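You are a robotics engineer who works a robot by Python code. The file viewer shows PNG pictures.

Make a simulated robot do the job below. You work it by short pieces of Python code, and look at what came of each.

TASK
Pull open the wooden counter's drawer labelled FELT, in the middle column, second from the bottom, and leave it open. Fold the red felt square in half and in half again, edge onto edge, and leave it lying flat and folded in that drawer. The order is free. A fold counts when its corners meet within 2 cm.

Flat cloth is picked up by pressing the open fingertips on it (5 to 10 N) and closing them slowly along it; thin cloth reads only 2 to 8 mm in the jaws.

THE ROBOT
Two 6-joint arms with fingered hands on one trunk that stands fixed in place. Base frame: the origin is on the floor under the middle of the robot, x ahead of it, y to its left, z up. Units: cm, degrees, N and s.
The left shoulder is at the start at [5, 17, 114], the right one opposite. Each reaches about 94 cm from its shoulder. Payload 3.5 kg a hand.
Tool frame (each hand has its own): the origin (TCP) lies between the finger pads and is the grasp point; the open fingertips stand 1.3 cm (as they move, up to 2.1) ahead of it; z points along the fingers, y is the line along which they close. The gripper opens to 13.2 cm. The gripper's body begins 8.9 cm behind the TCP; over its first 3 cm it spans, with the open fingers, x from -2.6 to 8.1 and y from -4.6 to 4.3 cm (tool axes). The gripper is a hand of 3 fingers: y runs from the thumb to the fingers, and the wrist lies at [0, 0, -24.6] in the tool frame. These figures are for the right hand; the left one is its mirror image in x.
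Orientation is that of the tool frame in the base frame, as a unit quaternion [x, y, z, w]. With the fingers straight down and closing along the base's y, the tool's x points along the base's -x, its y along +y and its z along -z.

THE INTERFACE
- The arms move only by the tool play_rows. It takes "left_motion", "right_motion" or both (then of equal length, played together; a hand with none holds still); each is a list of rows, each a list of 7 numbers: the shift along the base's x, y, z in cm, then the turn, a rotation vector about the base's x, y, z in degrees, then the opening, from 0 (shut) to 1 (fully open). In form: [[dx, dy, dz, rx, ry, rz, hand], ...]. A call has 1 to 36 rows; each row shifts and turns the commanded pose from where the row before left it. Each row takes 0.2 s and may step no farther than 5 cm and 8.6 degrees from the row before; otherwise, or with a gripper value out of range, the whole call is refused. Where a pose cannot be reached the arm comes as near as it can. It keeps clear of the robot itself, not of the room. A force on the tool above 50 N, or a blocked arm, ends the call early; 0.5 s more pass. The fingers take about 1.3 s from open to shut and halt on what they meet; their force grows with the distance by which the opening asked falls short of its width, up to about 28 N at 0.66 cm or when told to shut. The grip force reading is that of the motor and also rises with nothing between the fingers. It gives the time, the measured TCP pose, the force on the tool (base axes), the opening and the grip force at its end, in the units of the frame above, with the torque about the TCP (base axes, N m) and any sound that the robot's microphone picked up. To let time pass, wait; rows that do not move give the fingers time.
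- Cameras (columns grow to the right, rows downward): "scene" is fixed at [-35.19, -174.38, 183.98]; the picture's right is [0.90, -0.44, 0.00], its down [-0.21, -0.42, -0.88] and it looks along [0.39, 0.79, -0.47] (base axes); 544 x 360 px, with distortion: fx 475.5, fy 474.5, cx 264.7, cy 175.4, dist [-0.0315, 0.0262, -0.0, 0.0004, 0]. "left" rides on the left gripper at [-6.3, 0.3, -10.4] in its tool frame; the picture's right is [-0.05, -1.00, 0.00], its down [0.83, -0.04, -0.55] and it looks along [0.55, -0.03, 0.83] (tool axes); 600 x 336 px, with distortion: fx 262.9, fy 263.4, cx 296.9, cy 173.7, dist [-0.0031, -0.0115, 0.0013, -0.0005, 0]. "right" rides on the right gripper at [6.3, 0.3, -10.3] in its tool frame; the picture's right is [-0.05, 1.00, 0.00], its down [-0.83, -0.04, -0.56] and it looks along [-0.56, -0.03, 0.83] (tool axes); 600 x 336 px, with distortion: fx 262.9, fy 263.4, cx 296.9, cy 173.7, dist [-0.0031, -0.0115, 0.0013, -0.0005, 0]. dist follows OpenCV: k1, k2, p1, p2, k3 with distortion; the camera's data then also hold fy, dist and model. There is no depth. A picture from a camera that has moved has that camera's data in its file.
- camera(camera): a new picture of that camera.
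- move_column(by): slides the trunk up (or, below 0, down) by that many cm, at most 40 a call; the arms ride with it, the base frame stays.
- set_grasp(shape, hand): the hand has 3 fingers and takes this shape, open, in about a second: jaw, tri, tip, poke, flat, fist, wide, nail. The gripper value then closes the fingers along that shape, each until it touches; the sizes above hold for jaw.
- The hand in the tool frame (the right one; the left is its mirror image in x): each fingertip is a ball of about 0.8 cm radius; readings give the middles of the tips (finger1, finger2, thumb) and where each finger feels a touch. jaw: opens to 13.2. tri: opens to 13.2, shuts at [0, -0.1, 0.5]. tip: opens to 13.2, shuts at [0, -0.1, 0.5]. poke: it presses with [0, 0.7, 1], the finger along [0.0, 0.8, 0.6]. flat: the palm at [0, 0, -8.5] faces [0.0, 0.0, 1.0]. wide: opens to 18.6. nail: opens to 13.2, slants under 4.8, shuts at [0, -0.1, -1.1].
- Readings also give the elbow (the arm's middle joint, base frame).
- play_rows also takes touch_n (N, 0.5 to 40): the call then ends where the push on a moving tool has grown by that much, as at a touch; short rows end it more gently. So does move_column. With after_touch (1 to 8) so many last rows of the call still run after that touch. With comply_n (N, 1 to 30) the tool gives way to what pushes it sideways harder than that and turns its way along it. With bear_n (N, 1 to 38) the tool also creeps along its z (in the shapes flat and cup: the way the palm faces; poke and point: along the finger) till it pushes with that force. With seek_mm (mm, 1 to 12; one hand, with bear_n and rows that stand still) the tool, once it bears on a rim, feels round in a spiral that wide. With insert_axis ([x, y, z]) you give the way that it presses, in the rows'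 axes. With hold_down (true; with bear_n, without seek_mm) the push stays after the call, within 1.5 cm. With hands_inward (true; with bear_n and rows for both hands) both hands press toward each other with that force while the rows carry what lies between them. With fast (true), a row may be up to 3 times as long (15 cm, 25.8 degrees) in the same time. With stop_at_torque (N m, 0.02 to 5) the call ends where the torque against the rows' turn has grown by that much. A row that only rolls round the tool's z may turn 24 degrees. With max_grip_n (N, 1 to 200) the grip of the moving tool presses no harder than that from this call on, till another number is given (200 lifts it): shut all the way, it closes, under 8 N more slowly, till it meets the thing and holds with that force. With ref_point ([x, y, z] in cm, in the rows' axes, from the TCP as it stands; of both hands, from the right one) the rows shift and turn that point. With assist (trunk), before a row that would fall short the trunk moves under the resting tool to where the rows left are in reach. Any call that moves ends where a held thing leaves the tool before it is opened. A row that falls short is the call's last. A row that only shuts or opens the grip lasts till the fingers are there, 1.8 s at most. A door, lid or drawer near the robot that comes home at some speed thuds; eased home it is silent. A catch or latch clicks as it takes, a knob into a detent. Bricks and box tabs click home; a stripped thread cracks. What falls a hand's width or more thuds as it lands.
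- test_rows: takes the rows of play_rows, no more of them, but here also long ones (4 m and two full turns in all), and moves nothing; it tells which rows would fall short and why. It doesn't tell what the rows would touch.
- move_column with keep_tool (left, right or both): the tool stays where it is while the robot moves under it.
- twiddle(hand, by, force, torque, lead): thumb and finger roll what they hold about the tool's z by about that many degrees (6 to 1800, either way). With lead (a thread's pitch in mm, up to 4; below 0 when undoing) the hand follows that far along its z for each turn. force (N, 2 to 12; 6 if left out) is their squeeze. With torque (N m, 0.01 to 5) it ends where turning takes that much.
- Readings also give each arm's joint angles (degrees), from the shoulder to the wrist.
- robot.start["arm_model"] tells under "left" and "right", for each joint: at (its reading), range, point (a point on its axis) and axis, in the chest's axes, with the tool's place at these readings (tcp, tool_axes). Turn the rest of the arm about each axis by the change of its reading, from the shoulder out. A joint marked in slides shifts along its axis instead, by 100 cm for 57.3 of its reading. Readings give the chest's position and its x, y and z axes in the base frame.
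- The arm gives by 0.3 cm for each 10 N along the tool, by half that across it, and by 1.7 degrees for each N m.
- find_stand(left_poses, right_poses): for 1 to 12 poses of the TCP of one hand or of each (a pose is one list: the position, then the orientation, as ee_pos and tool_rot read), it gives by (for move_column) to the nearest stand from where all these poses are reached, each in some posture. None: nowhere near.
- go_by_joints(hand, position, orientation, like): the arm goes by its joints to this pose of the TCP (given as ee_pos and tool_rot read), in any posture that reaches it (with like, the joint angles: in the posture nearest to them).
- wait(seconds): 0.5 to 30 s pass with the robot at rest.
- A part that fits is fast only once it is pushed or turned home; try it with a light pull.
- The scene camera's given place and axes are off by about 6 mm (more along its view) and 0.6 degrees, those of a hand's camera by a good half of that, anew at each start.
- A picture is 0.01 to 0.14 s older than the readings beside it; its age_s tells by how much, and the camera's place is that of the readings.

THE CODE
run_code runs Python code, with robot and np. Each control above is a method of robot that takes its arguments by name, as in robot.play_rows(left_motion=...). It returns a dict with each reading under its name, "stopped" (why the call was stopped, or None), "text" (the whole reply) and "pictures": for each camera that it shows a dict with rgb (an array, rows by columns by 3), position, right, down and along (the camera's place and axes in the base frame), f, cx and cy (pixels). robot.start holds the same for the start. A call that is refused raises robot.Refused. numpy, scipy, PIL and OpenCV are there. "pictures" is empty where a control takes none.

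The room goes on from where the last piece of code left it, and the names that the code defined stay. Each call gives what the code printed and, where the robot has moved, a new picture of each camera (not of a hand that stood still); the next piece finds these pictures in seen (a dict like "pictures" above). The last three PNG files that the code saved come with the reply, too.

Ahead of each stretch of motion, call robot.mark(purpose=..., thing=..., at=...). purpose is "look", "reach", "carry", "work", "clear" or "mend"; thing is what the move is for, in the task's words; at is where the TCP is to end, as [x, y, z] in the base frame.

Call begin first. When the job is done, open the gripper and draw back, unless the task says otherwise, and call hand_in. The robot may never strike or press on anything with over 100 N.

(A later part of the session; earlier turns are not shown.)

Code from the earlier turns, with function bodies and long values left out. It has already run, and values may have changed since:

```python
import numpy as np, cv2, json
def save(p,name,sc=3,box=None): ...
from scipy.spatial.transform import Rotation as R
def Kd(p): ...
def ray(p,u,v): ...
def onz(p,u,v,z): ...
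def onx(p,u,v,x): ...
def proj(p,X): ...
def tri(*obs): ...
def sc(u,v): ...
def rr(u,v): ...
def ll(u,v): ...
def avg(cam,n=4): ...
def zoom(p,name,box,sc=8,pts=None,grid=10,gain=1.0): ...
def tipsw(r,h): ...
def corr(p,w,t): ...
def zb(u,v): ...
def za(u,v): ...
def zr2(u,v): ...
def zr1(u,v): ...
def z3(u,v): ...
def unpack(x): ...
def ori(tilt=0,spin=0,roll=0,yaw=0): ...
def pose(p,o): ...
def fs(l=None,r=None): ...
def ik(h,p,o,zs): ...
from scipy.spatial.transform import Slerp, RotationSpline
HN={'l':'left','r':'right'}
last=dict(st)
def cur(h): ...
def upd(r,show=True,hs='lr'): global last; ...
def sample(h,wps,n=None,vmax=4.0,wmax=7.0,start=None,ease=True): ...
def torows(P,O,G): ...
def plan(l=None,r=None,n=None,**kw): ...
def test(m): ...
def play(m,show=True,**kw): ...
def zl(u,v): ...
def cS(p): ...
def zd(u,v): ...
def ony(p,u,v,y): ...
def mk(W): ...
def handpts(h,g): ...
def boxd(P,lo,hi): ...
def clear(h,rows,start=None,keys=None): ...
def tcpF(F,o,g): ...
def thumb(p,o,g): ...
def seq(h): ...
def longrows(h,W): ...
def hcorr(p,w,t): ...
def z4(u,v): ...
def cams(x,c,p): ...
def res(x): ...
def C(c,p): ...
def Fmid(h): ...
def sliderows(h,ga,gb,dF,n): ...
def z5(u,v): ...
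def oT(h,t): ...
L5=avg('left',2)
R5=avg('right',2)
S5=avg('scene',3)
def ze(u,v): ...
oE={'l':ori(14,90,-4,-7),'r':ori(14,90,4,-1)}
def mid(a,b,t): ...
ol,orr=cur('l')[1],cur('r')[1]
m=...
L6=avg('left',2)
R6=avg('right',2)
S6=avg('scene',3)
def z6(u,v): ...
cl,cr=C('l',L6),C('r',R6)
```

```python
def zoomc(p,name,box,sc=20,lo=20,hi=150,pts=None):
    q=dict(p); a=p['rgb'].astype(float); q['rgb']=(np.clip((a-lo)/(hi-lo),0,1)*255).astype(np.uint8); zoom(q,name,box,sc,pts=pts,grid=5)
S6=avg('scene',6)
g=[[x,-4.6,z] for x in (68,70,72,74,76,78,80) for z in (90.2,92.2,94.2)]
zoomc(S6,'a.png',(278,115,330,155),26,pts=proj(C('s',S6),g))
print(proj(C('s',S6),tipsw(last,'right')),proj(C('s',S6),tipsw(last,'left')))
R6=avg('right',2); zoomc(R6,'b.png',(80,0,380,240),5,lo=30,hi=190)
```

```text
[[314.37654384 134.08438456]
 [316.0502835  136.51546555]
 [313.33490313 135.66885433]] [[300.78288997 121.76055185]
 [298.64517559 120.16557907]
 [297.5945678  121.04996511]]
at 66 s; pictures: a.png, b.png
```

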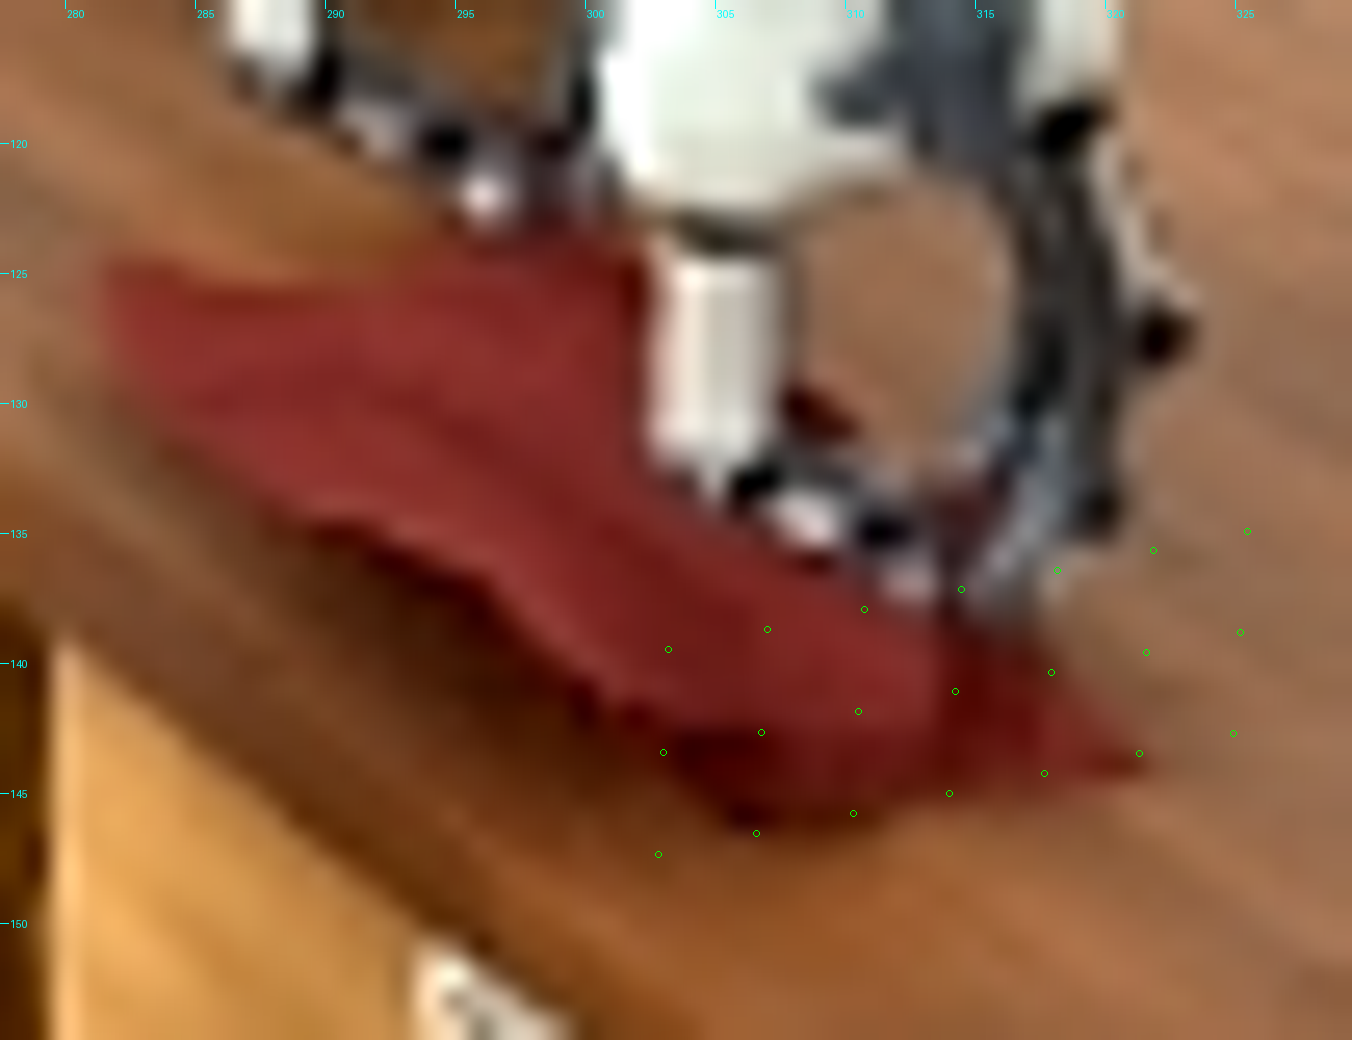

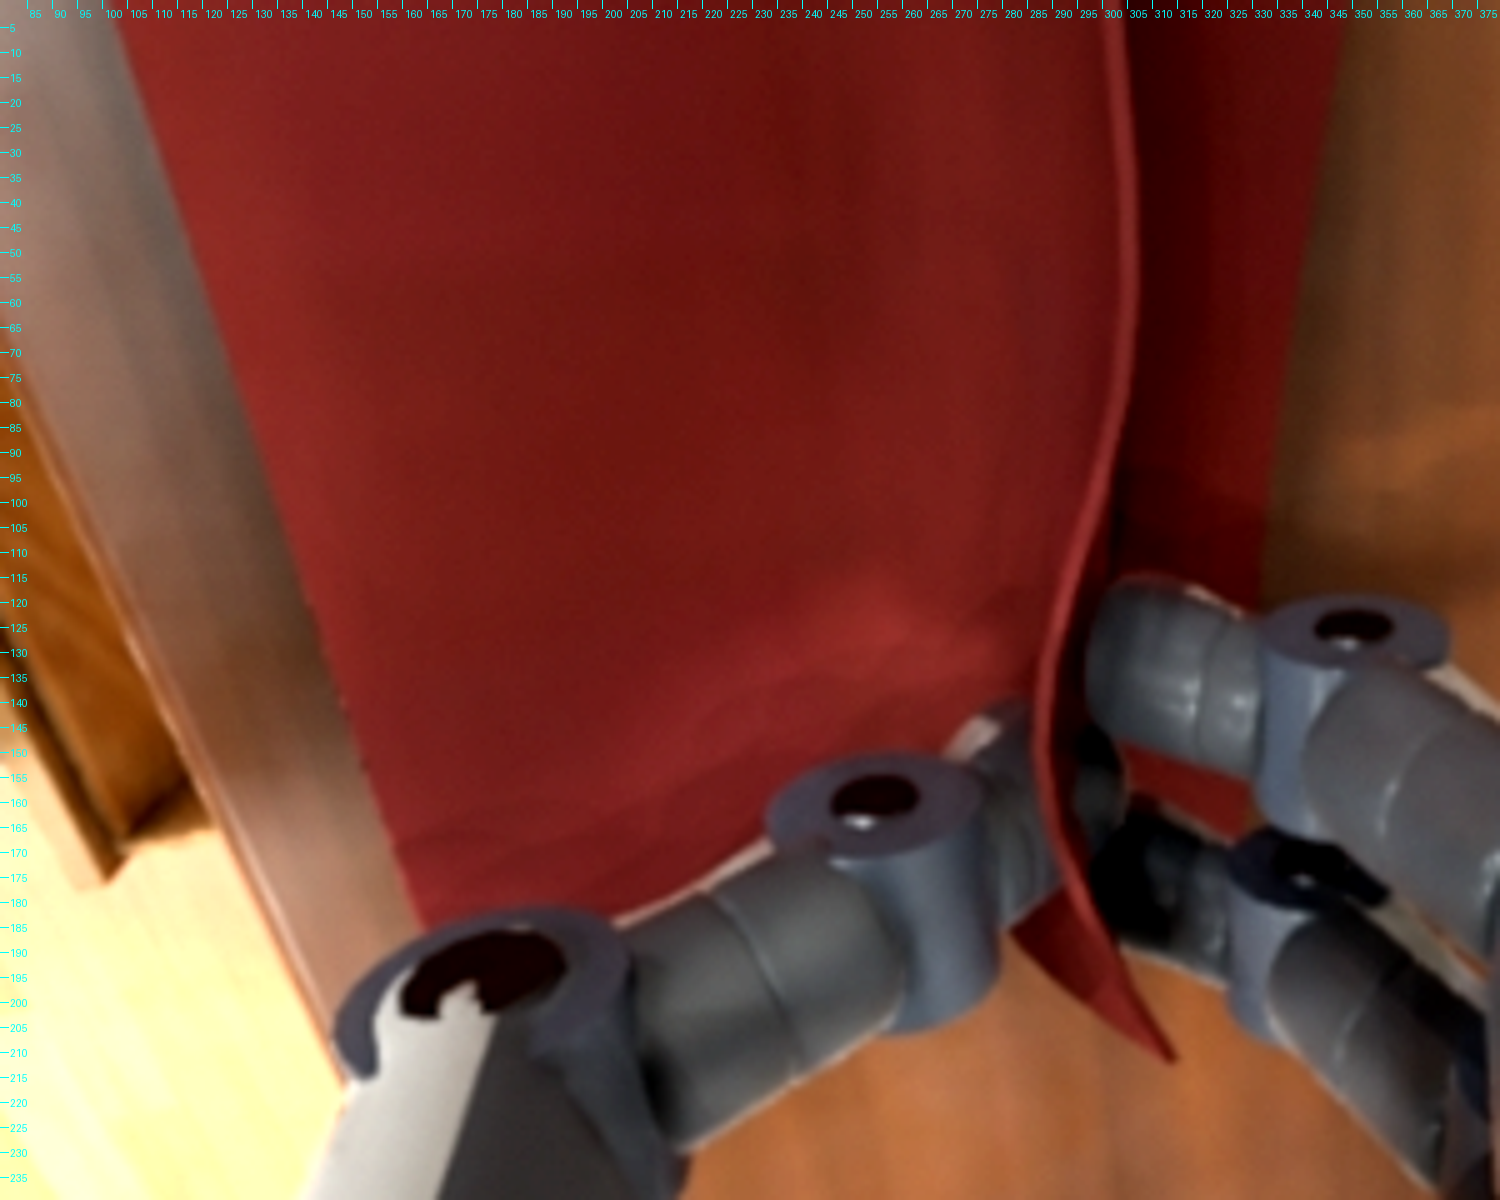

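```python
oE2={'l':ori(17,90,-4,-7),'r':ori(14,90,4,-1)}
pe={'l':np.array([78.6,16.9,91.9]),'r':np.array([75.3,-1.85,91.9])}
robot.mark(purpose="work",thing="first fold of the red felt square",at=[float(a) for a in pe['r']])
m=plan(l=[(pe['l'],oE2['l'],0)],r=[(pe['r'],oE2['r'],0)],vmax=0.7)
for h in 'lr':
    o=oE2[h]; rows=m[HN[h]+'_motion']; g=0
    for gn in (0.08,0.15,0.22,0.3):
        d=o.apply([0,6.6*(gn-g),0]); d[2]*=0.6; rows.append([*map(float,d),0,0,0,gn]); g=gn
    rows+= [[0,0,0,0,0,0,0.3]]
test(m)
r=play(m)
L7=avg('left',2);R7=avg('right',2)
zoom(L7,'a.png',(150,0,450,250),4,gain=1.3);zoom(R7,'b.png',(150,0,450,250),4,gain=1.3)
```

```text
left_motion 10 max step 0.51 0.67
right_motion 10 max step 0.52 0.09
every row is in reach
left fingertips at the last pose, as now bent (base frame): [[81.2, 15.4, 92.2], [81.3, 17.8, 92.1], [80.1, 16.8, 92.2]]
right fingertips at the last pose, as now bent (base frame): [[78.3, -0.9, 92.1], [77.8, -3.3, 92.0], [77.0, -2.1, 92.1]]
t 68.4 stopped: None
  l [80.41, 16.76, 92.5] [0.736, 0.66, 0.069, 0.134] F [1.7, -0.3, 5.8] T [0.01, 0.15, -0.02] open 4.36 grip 0.0 
     tips [[-1.24, 2.86, 0.47], [1.14, 2.76, 0.6], [0.0, -3.17, 0.32]] J [1.9, 91.8, 0.0, 15.3, 6.8, -75.9, -8.8]
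  r [77.28, -2.13, 92.33] [0.711, 0.692, 0.109, 0.064] F [1.3, 0.0, 4.8] T [-0.02, 0.12, -0.02] open 4.56 grip 0.0 
     tips [[1.21, 2.76, 0.45], [-1.26, 2.82, 0.48], [0.01, -3.32, 0.35]] J [-11.4, 92.0, 0.0, 14.7, 0.6, -77.4, 12.9]
   | left joints allow a turn about the tool's z of: [160.0, -180.0]
   | right joints allow a turn about the tool's z of: [160.0, -180.0]
   | chest position: [0.12, 0.01, 113.93]
at 68 s; pictures: scene, right, left, a.png, b.png
```

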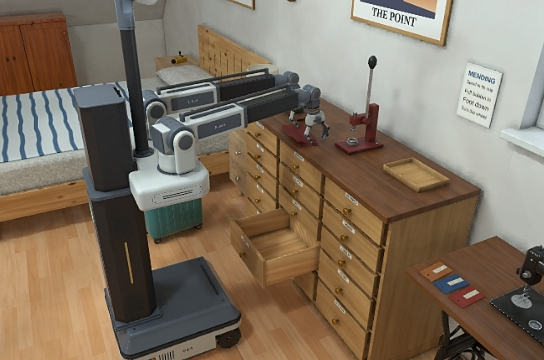

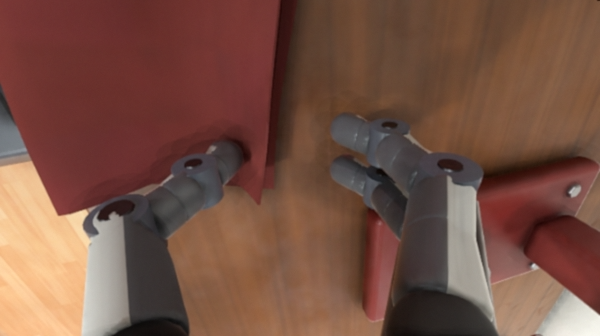

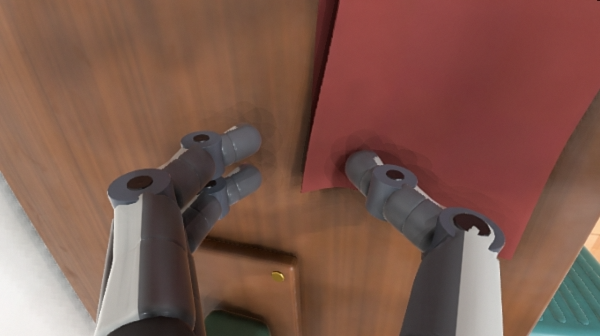

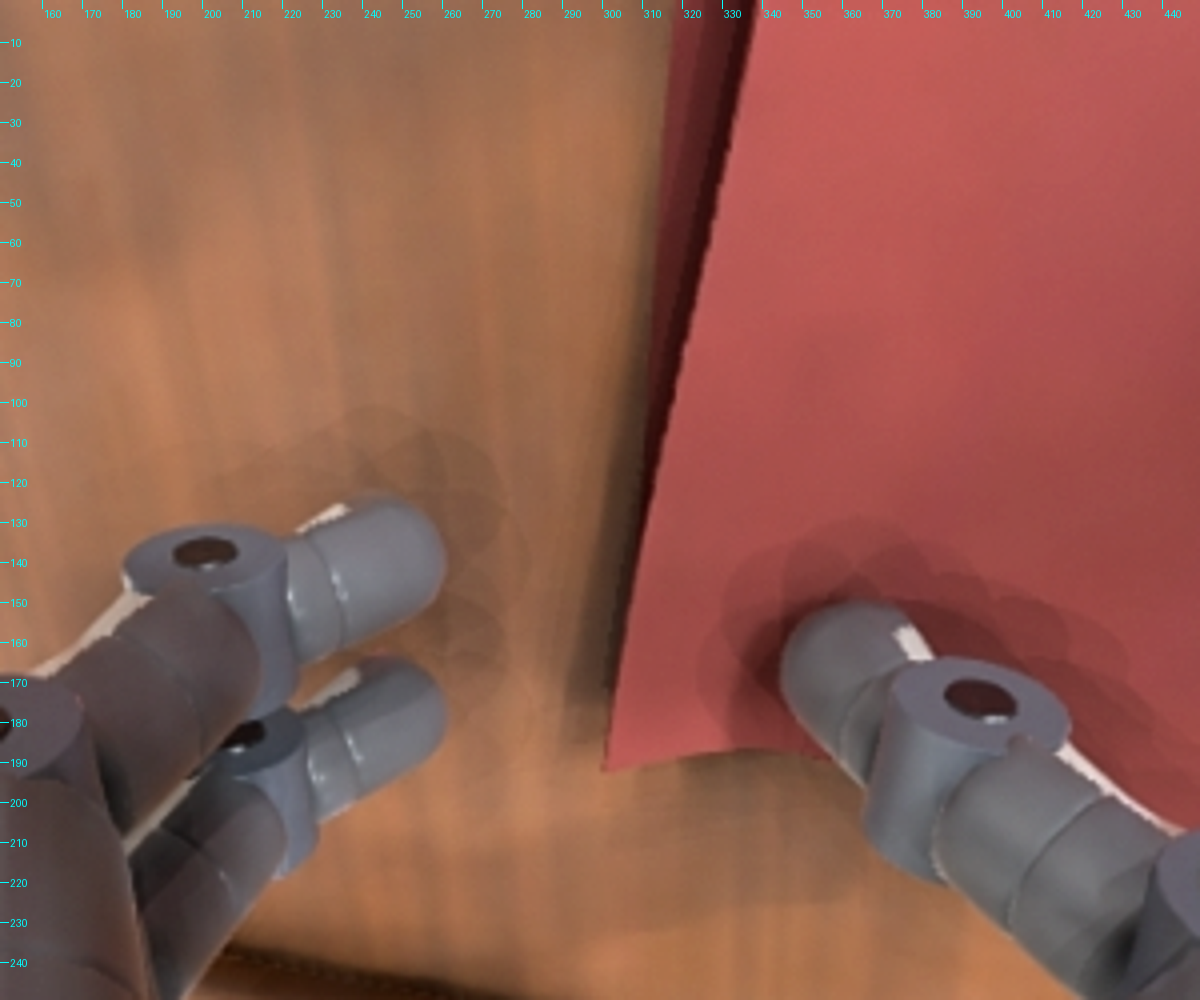

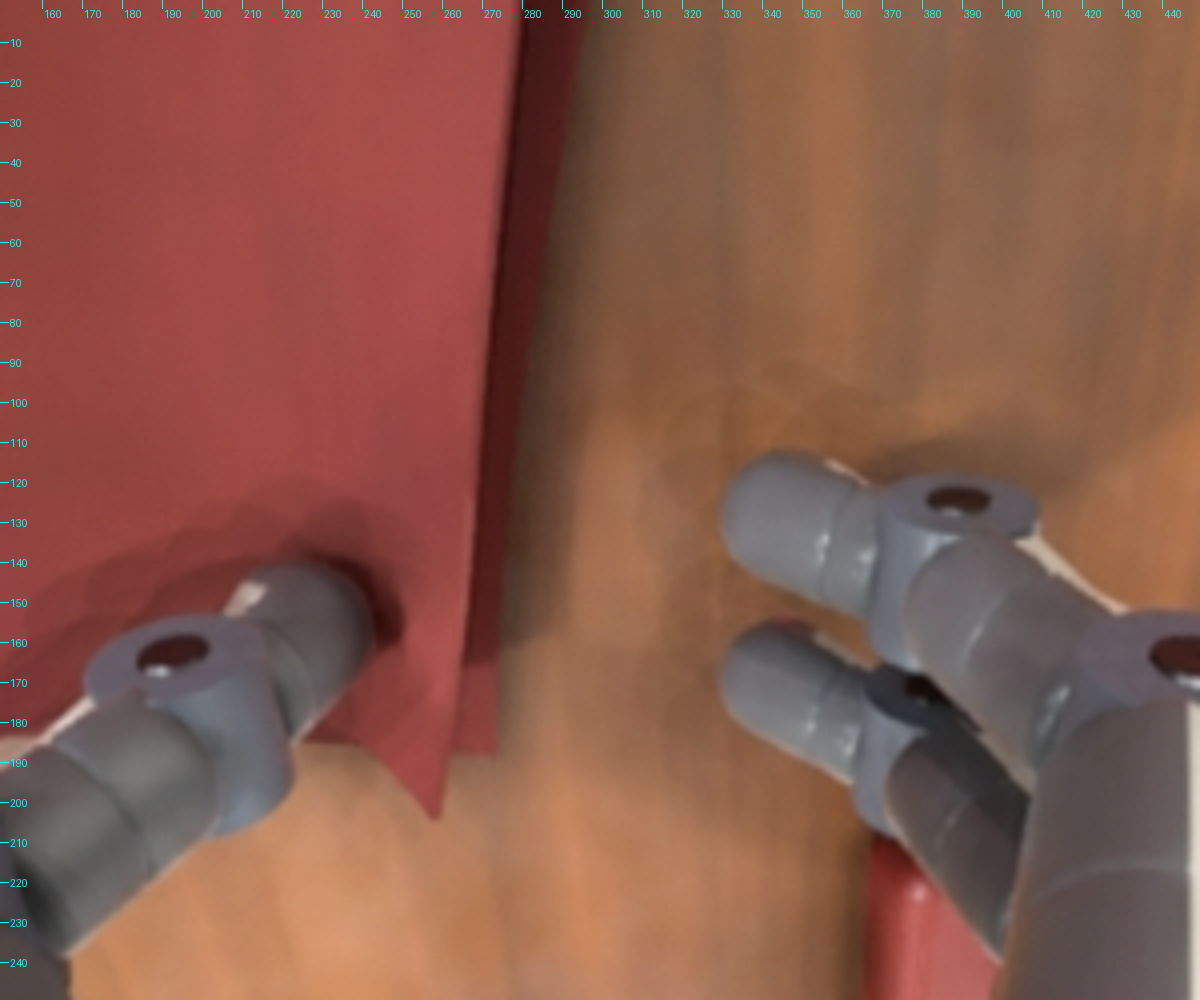

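```python
cl,cr=C('l',L7),C('r',R7)
print(tipsw(last,'left').round(2),tipsw(last,'right').round(2))
print('l upper corner',[onz(cl,*z6(604,772),z).round(1) for z in (90.6,91,91.5)],'upper edge',onz(cl,*z6(755,10),90.8).round(1),'lower edge',[onz(cl,*z6(*q),90.2).round(1) for q in [(672,10),(650,380)]])
print('r upper corner',[onz(cr,*z6(438,820),z).round(1) for z in (90.6,91.2,91.8)],'upper edge',onz(cr,*z6(520,10),91).round(1),'lower',[onz(cr,*z6(*q),90.2).round(1) for q in [(497,755),(587,10),(310,742)]])
print('crease l',[onz(cl,*q,91).round(1) for q in [(599,92),(555,165),(513,258)]],'r',[onz(cr,*q,91).round(1) for q in [(1,90),(30,160),(58,215)]])
S7=avg('scene',4); zoomc(S7,'a.png',(275,110,335,155),22)
```

```text
[[83.12 15.22 92.97]
 [83.34 17.57 92.64]
 [77.48 17.02 91.28]] [[80.09 -0.99 92.64]
 [80.11 -3.46 92.46]
 [74.15 -1.98 91.19]]
l upper corner [array([81.3, 19.5, 90.6]), array([81.1, 19.3, 91. ]), array([81. , 18.9, 91.5])] upper edge [79.2  9.8 90.8] lower edge [array([80.2,  9.7, 90.2]), array([80.5, 13.7, 90.2])]
r upper corner [array([75.4, -5.9, 90.6]), array([75.4, -5.4, 91.2]), array([75.4, -5. , 91.8])] upper edge [77.9  4.1 91. ] lower [array([76.5, -5.2, 90.2]), array([78.8,  4.1, 90.2]), array([73.9, -4.3, 90.2])]
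crease l [array([69.2, 13.2, 91. ]), array([69.7, 16.3, 91. ]), array([69.7, 21.7, 91. ])] r [array([66.6,  2.3, 91. ]), array([66.1, -0.7, 91. ]), array([65.8, -3.7, 91. ])]
at 68 s; pictures: a.png
```

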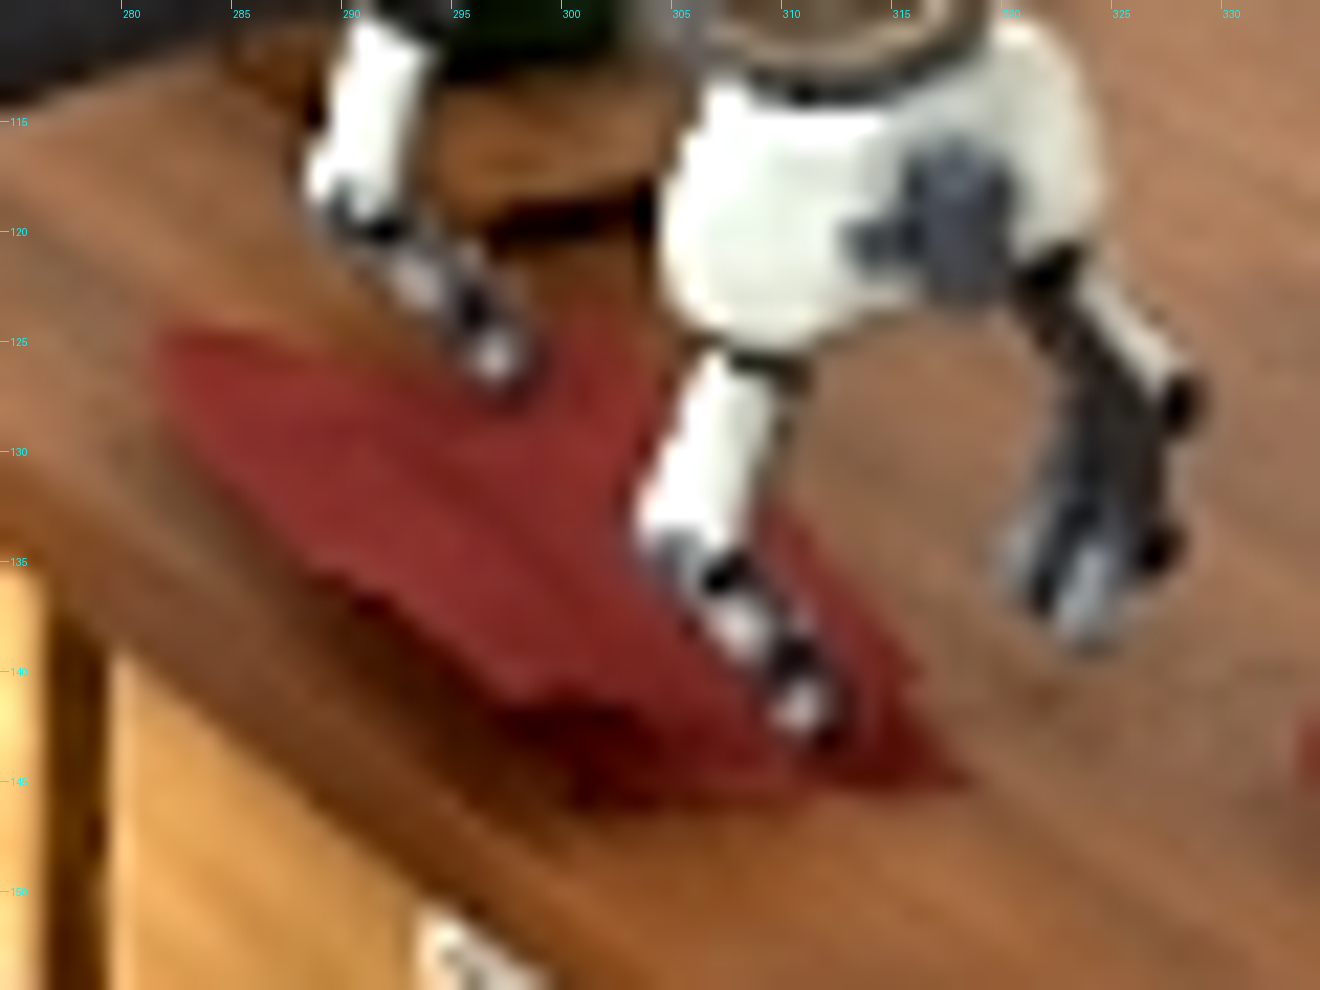

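```python
oS=ori(0,0,0,-10); oR=ori(45,90,0,14)
pl=cur('l')[0]; pr=cur('r')[0]
m=plan(l=[(pl+[-0.3,0,3.5],ori(14,88,-3,-7),0.32),([75.5,11,97],ori(5,40,0,-9),0.6),([72.9,5.4,96],oS,0.76)],
       r=[(pr+[-0.3,0,3.5],ori(16,90,3,1),0.3),([69,-7,97.5],ori(30,90,0,8),0.33),([62,-6,95],oR,0.36)],vmax=2.2,wmax=6)
test(m); print(clear('l',m['left_motion'])[0],clear('r',m['right_motion'])[0])
robot.mark(purpose="reach",thing="half-folded red felt square",at=[72.9,5.4,96])
r=play(m)
L8=avg('left',2);S8=avg('scene',4); zoomc(S8,'a.png',(270,105,340,160),18)
```

```text
left_motion 21 max step 1.4 5.31
right_motion 21 max step 1.48 2.46
right hand would fall short: row 19, 20, 21 (row 19: joint 3 at its end (1 is at the shoulder); short by 0.4 cm and 1.0 degrees; the last pose is in reach with the trunk moved by -15.0 cm; with assist the robot looks for a place from which the rows are in reach)
left fingertips at the last pose, as now bent (base frame): [[74.5, 7.9, 95.2], [72.2, 8.3, 95.1], [72.3, 2.2, 95.4]]
right fingertips at the last pose, as now bent (base frame): [[63.9, -4.2, 96.5], [64.5, -6.5, 96.5], [59.9, -6.4, 92.3]]
{'top': (1.4, 0), 'body': (3.0, 0)} {'top': (1.1, 0), 'body': (2.7, 0), 'press': (3.8, 0)}
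t 72.8 stopped: None
  l [73.04, 5.88, 95.97] [0.123, 0.992, 0.001, 0.002] F [0.1, -0.2, -0.2] T [0.0, -0.01, -0.02] open 9.81 grip 0.0 
     tips [[-1.2, 5.66, 0.59], [1.22, 5.69, 0.5], [-0.04, -5.67, 0.51]] J [-9.3, 95.6, 0.0, 15.5, -0.1, -95.3, 85.0]
  r [63.26, -6.29, 95.32] [0.58, 0.729, 0.289, 0.223] F [0.7, 0.0, 0.2] T [-0.03, 0.02, -0.01] open 4.64 grip 0.1 
     tips [[1.25, 3.09, 0.43], [-1.21, 3.05, 0.51], [0.01, -3.28, 0.46]] J [-9.1, 89.4, 0.0, 0.2, 4.3, -46.7, -5.6]
   | right hand out of reach, approached as far as the arm can: row 19 (row 19: joint 3 at its end (1 is at the shoulder); short by 0.4 cm and 1.0 degrees)
   | left joints allow a turn about the tool's z of: [250.0, -80.0]
   | right joints allow a turn about the tool's z of: [170.0, -160.0]
   | chest position: [0.14, -0.01, 113.92]
at 73 s; pictures: scene, right, left, a.png
```

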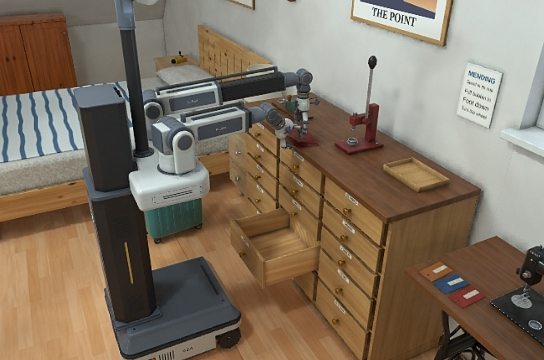

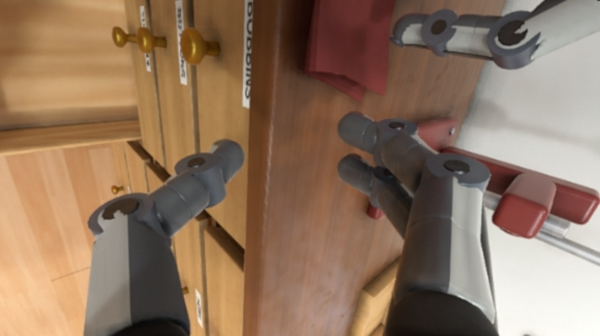

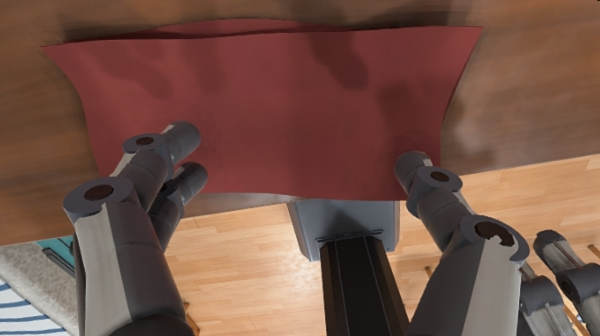

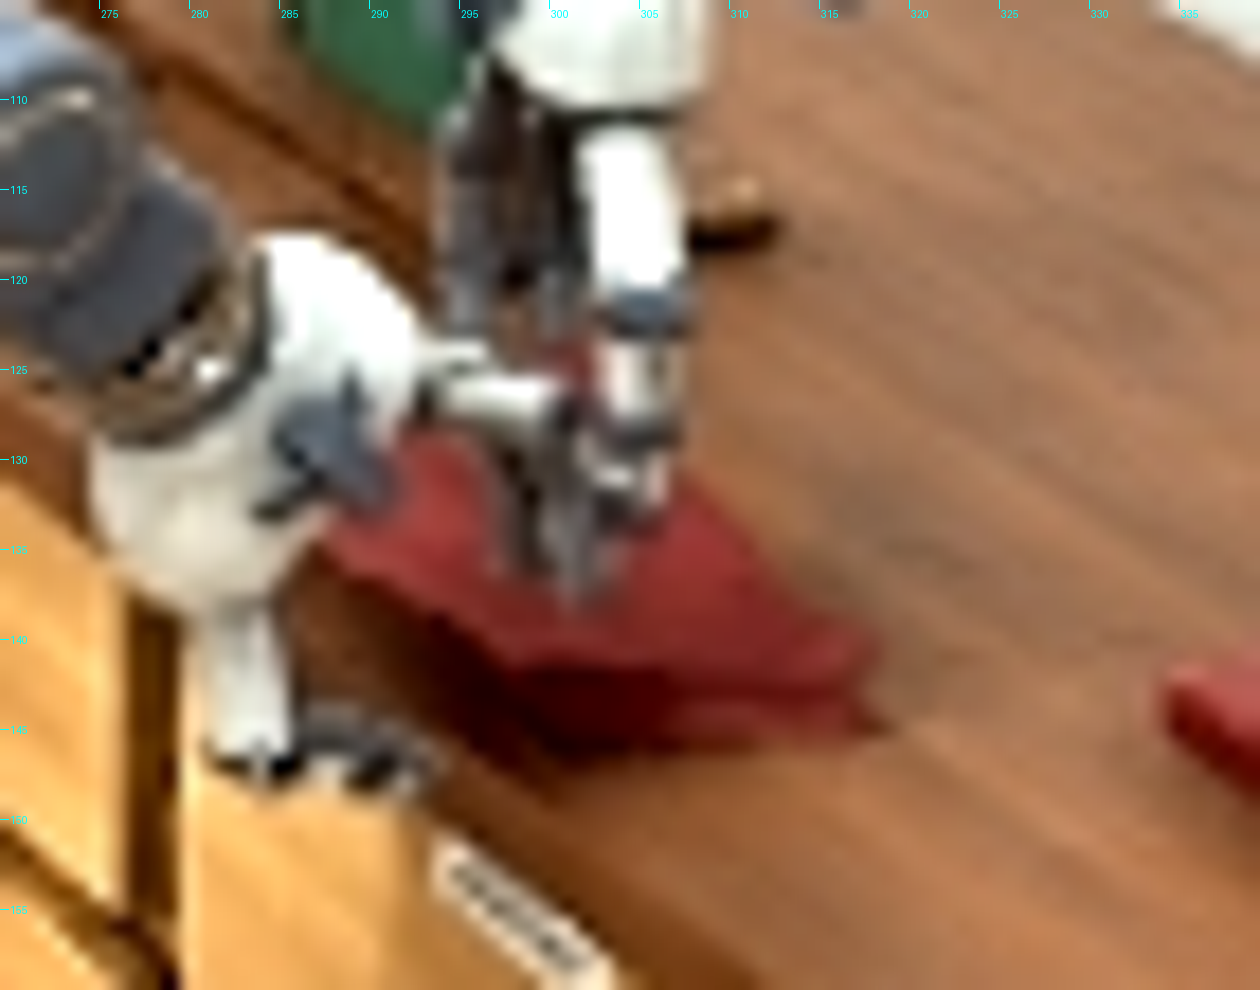

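```python
R8=avg('right',3)
zoomc(R8,'a.png',(280,0,440,130),9,lo=30,hi=190); zoomc(L8,'b.png',(20,0,520,230),3,lo=30,hi=190)
print(r['text'][-700:])
```

```text
t_torque: [-0.03, 0.02, -0.01]
right_opening: 4.64
right_grasp_force: 0.1
right_shape: jaw
right_fingertips: [[1.25, 3.09, 0.43], [-1.21, 3.05, 0.51], [0.01, -3.28, 0.46]]
right_joint angles: [-9.1, 89.4, 0.0, 0.2, 4.3, -46.7, -5.6]
right_elbow: [36.96, -11.75, 113.75]
right hand out of reach, approached as far as the arm can: row 19 (row 19: joint 3 at its end (1 is at the shoulder); short by 0.4 cm and 1.0 degrees)
left joints allow a turn about the tool's z of: [250.0, -80.0]
right joints allow a turn about the tool's z of: [170.0, -160.0]
trunk travel left (down, up): [-62.5, 8.5]
chest position: [0.14, -0.01, 113.92]
chest axes: [[1.0, 0.0, -0.0011], [0.0, 1.0, 0.0], [0.0011, 0.0, 1.0]]
at 73 s; pictures: a.png, b.png
```

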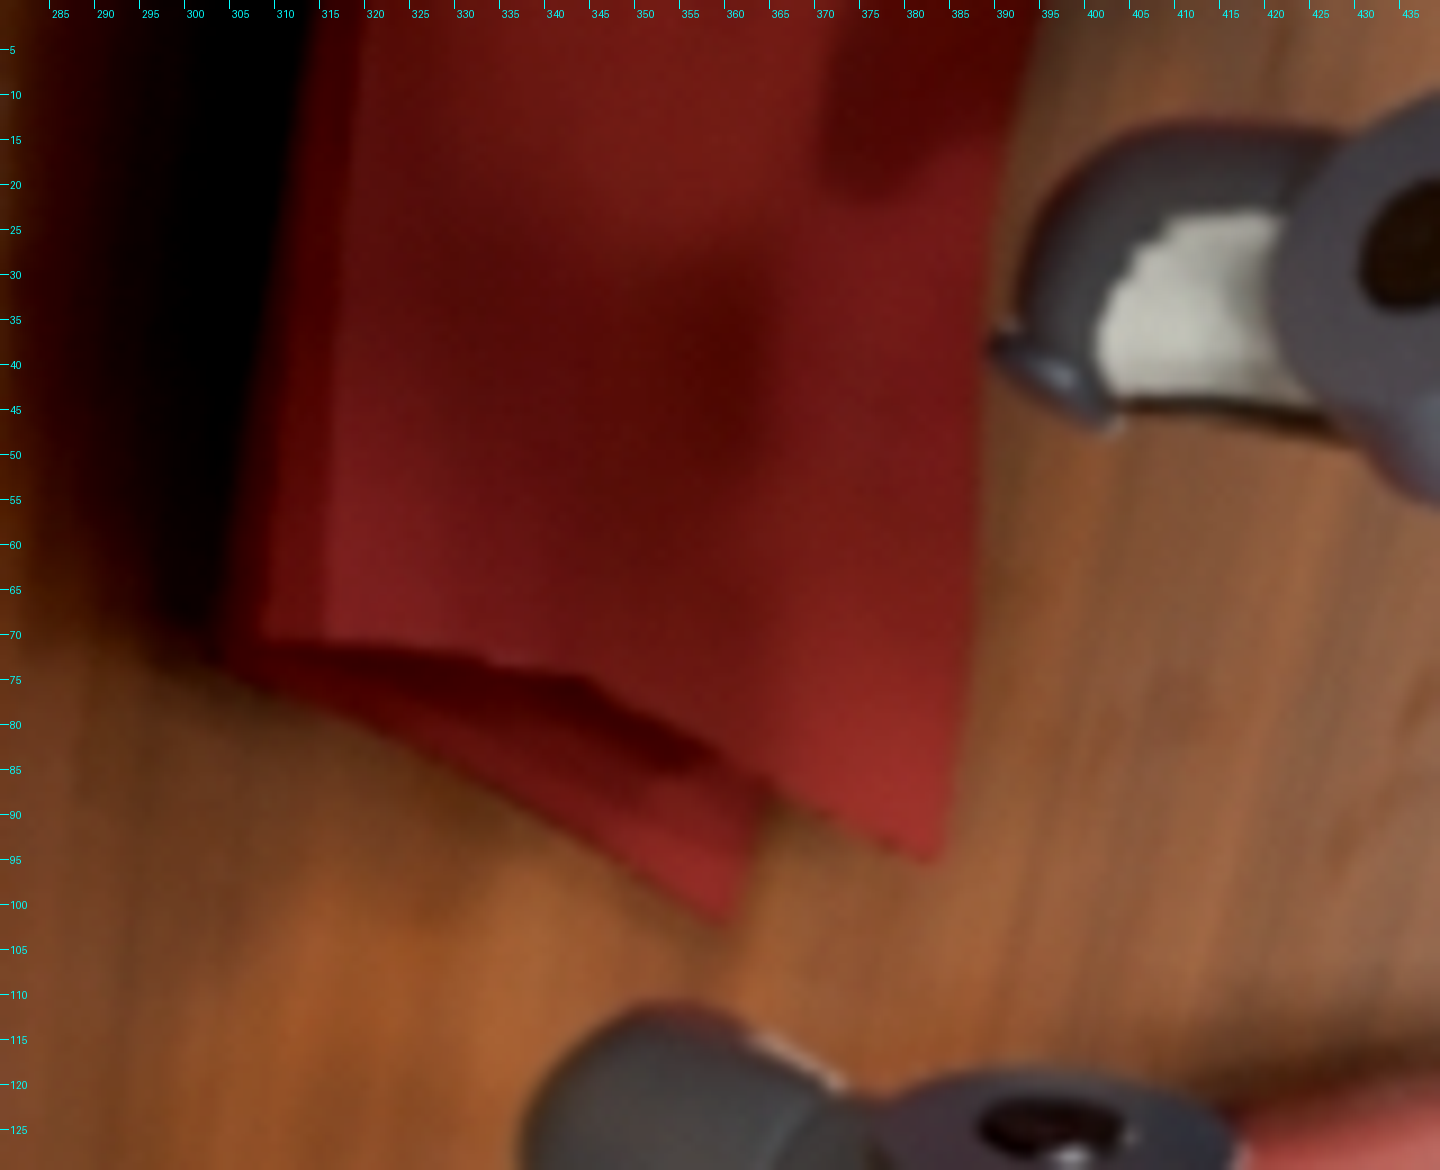

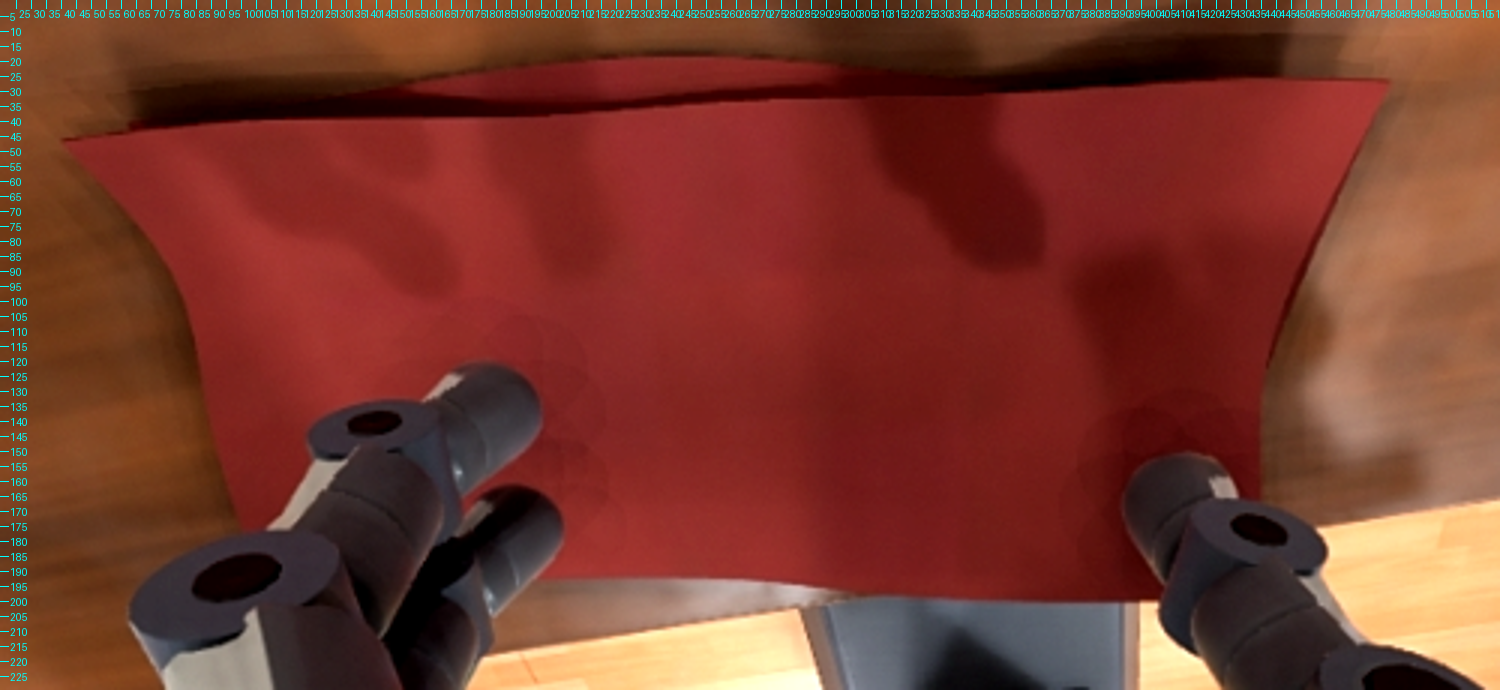

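```python
cl,cr,cs=C('l',L8),C('r',R8),C('s',S8)
def zz(box,sc): return lambda u,v:(box[0]+u/sc-.5,box[1]+v/sc-.5)
a=zz((280,0),9); b=zz((20,0),3); s_=zz((270,105),18)
print('upper R',tri((cl,*b(1390,80)),(cr,*a(942,864)),(cs,*s_(880,655))))
print('lower R',onz(cr,*a(728,928),90.15).round(1),onz(cs,*s_(895,728),90.15).round(1))
print('upper L',[onz(cl,*b(62,141),z).round(1) for z in (90.6,91.2,92)],'lower L',onz(cl,*b(130,125),90.2).round(1))
print('edge mid up',onz(cl,*b(700,100),91).round(1),'low',onz(cl,*b(690,57),90.2).round(1))
print('crease',[onz(cl,*b(*q),92).round(1) for q in [(545,580),(760,582),(900,598),(1150,602)]])
print('crease end top',tri((cr,*a(328,640)),(cs,*s_(510,668))),'bottom',onz(cr,*a(225,675),90.2).round(1))
```

```text
upper R (array([76.8 , -4.18, 91.89]), [0.1, 0.31, 0.35])
lower R [76.6 -5.2 90.2] [76.3 -5.5 90.2]
upper L [array([80.6, 19.7, 90.6]), array([80.6, 19.1, 91.2]), array([80.6, 18.4, 92. ])] lower L [80.6 18.5 90.2]
edge mid up [78.8  7.4 91. ] low [79.4  7.5 90.2]
crease [array([69.8, 13.8, 92. ]), array([68.7,  8.8, 92. ]), array([67.6,  5.6, 92. ]), array([66.3, -0.4, 92. ])]
crease end top (array([66.66, -2.48, 92.79]), [0.33, 0.33]) bottom [68.8 -3.  90.2]
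at 73 s; pictures: none, as the robot has not moved
```

```python
oS=ori(0,0,0,-13)
robot.mark(purpose="reach",thing="half-folded red felt square",at=[70.8,5.4,91.7])
m=plan(l=[([71.0,5.45,94.6],oS,0.76),([70.8,5.4,92.2],oS,0.76)],vmax=1.2)
r=play(m)
def turnrows(n,dang,d,g):
    return [[d[0]/n,d[1]/n,0,0,0,dang/n,g] for _ in range(n)]
robot.mark(purpose="work",thing="turn the half-folded red felt square",at=[73.6,8.5,91.7])
r=play({'left_motion':[[0,0,0,0,0,0,0.76]]*4+turnrows(6,-24,[1.2,1.2],0.76)},bear_n=7,hold_down=True)
print(tipsw(last,'left').round(2))
L9=avg('left',2);R9=avg('right',2); zoomc(R9,'a.png',(260,0,460,150),7,lo=30,hi=190); zoomc(L9,'b.png',(0,0,600,260),3,lo=30,hi=190)
```

```text
t 74.5 stopped: None
  l [70.78, 5.6, 92.21] [0.115, 0.993, 0.0, 0.001] F [0.1, -0.3, 0.3] T [-0.01, -0.02, 0.02] open 9.99 grip 0.1 
     tips [[-1.23, 5.81, 0.64], [1.24, 5.79, 0.44], [0.03, -5.91, 0.5]] J [-9.9, 92.5, 0.0, 14.1, 0.0, -92.4, 86.6]
   | left joints allow a turn about the tool's z of: [260.0, -80.0]
   | chest position: [0.14, -0.02, 113.92]
t 77.1 stopped: None
  l [71.87, 6.75, 91.64] [0.315, 0.949, -0.003, 0.002] F [-1.0, -1.1, 7.7] T [-0.08, 0.06, 0.06] open 10.2 grip 8.5 
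     tips [[-1.25, 5.8, 0.52], [1.23, 5.81, 0.65], [0.03, -5.91, 0.5]] J [-8.6, 92.0, 0.0, 14.7, 0.3, -91.8, 62.0]
   | left joints allow a turn about the tool's z of: [230.0, -110.0]
   | chest position: [0.11, 0.03, 113.84]
[[76.34 10.65 91.1 ]
 [74.36 12.14 90.96]
 [68.31  2.03 91.17]]
at 77 s; pictures: scene, left, a.png, b.png
```

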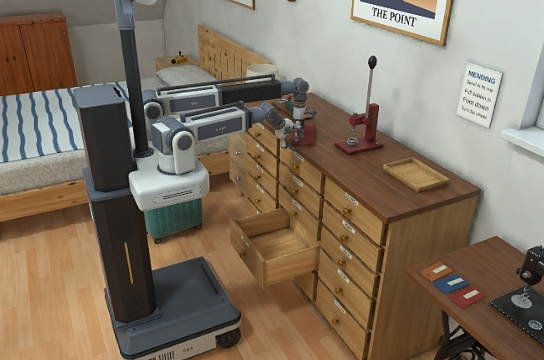

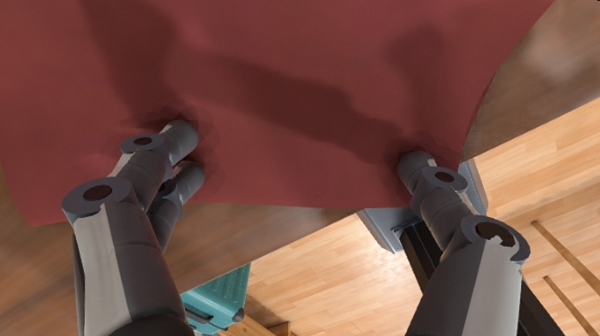

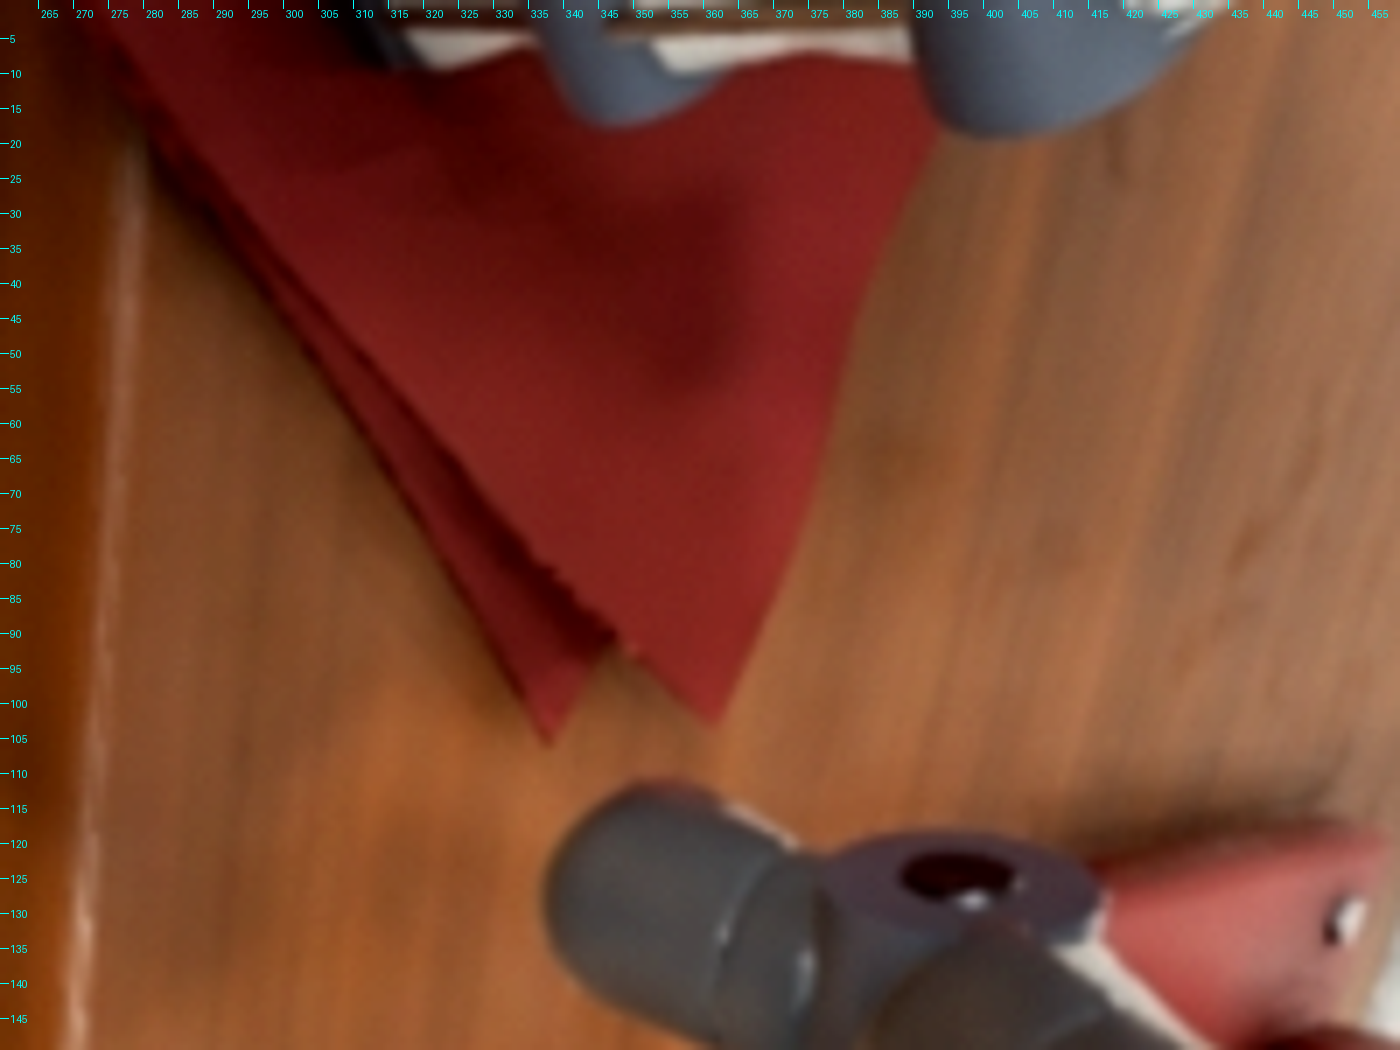

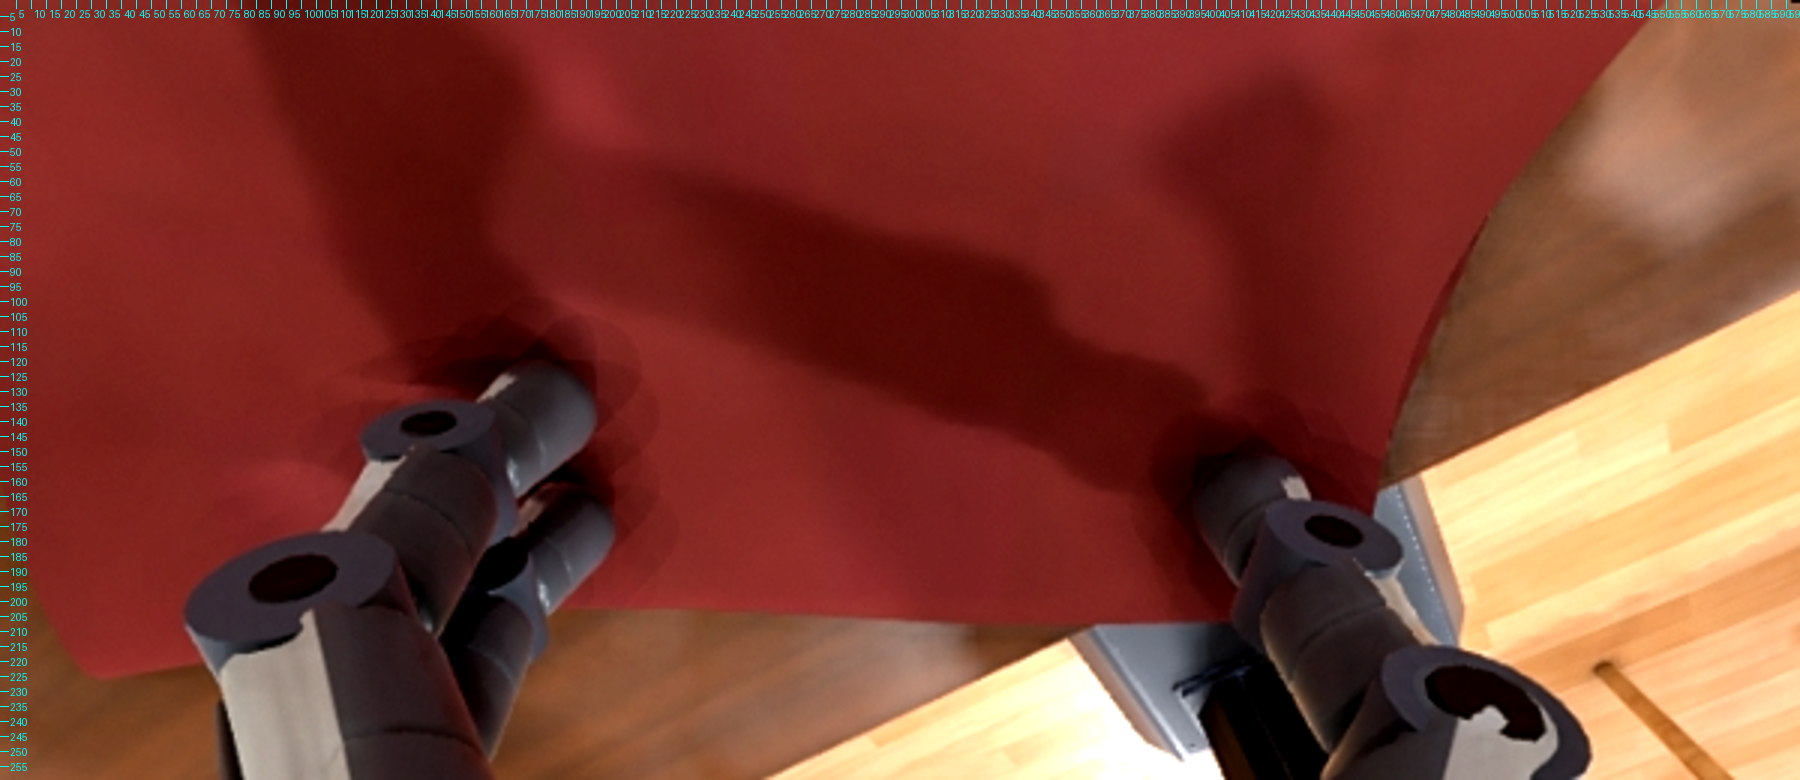

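```python
cl,cr=C('l',L9),C('r',R9); a=zz((260,0),7); b=zz((0,0),3)
pts={'crease far end':onz(cl,*b(95,678),91),'crease1':onz(cl,*b(555,608),91),'crease2':onz(cl,*b(1220,622),91),'short1':onz(cl,*b(1378,500),90.7),'short2':onz(cl,*b(1490,215),90.7),'lowcorner':onz(cr,*a(551,748),90.15),'short low':onz(cr,*a(165,170),90.15)}
p,o=cur('l'); yaw=np.degrees(np.arctan2(*(o.as_matrix()[[1,0],1])))-90; print(yaw)
for k,v in pts.items():
    for rem in (-53,):
        w=R.from_euler('z',rem,degrees=True).apply(v-p); print(k,v.round(1),'rel after',w.round(1))
```

```text
-36.72565937600018
crease far end [77.2 23.1 91. ] rel after [16.3  5.6 -0.6]
crease1 [73.2 13.8 91. ] rel after [ 6.5  3.2 -0.6]
crease2 [65.9  3.5 91. ] rel after [-6.2  2.8 -0.6]
short1 [66.7  0.1 90.7] rel after [-8.4  0.1 -0.9]
short2 [70.8 -2.6 90.7] rel after [-8.2 -4.7 -0.9]
lowcorner [73.3 -5.4 90.2] rel after [-8.8 -8.4 -1.5]
short low [66.5 -0.1 90.2] rel after [-8.7  0.1 -1.5]
at 77 s; pictures: none, as the robot has not moved
```

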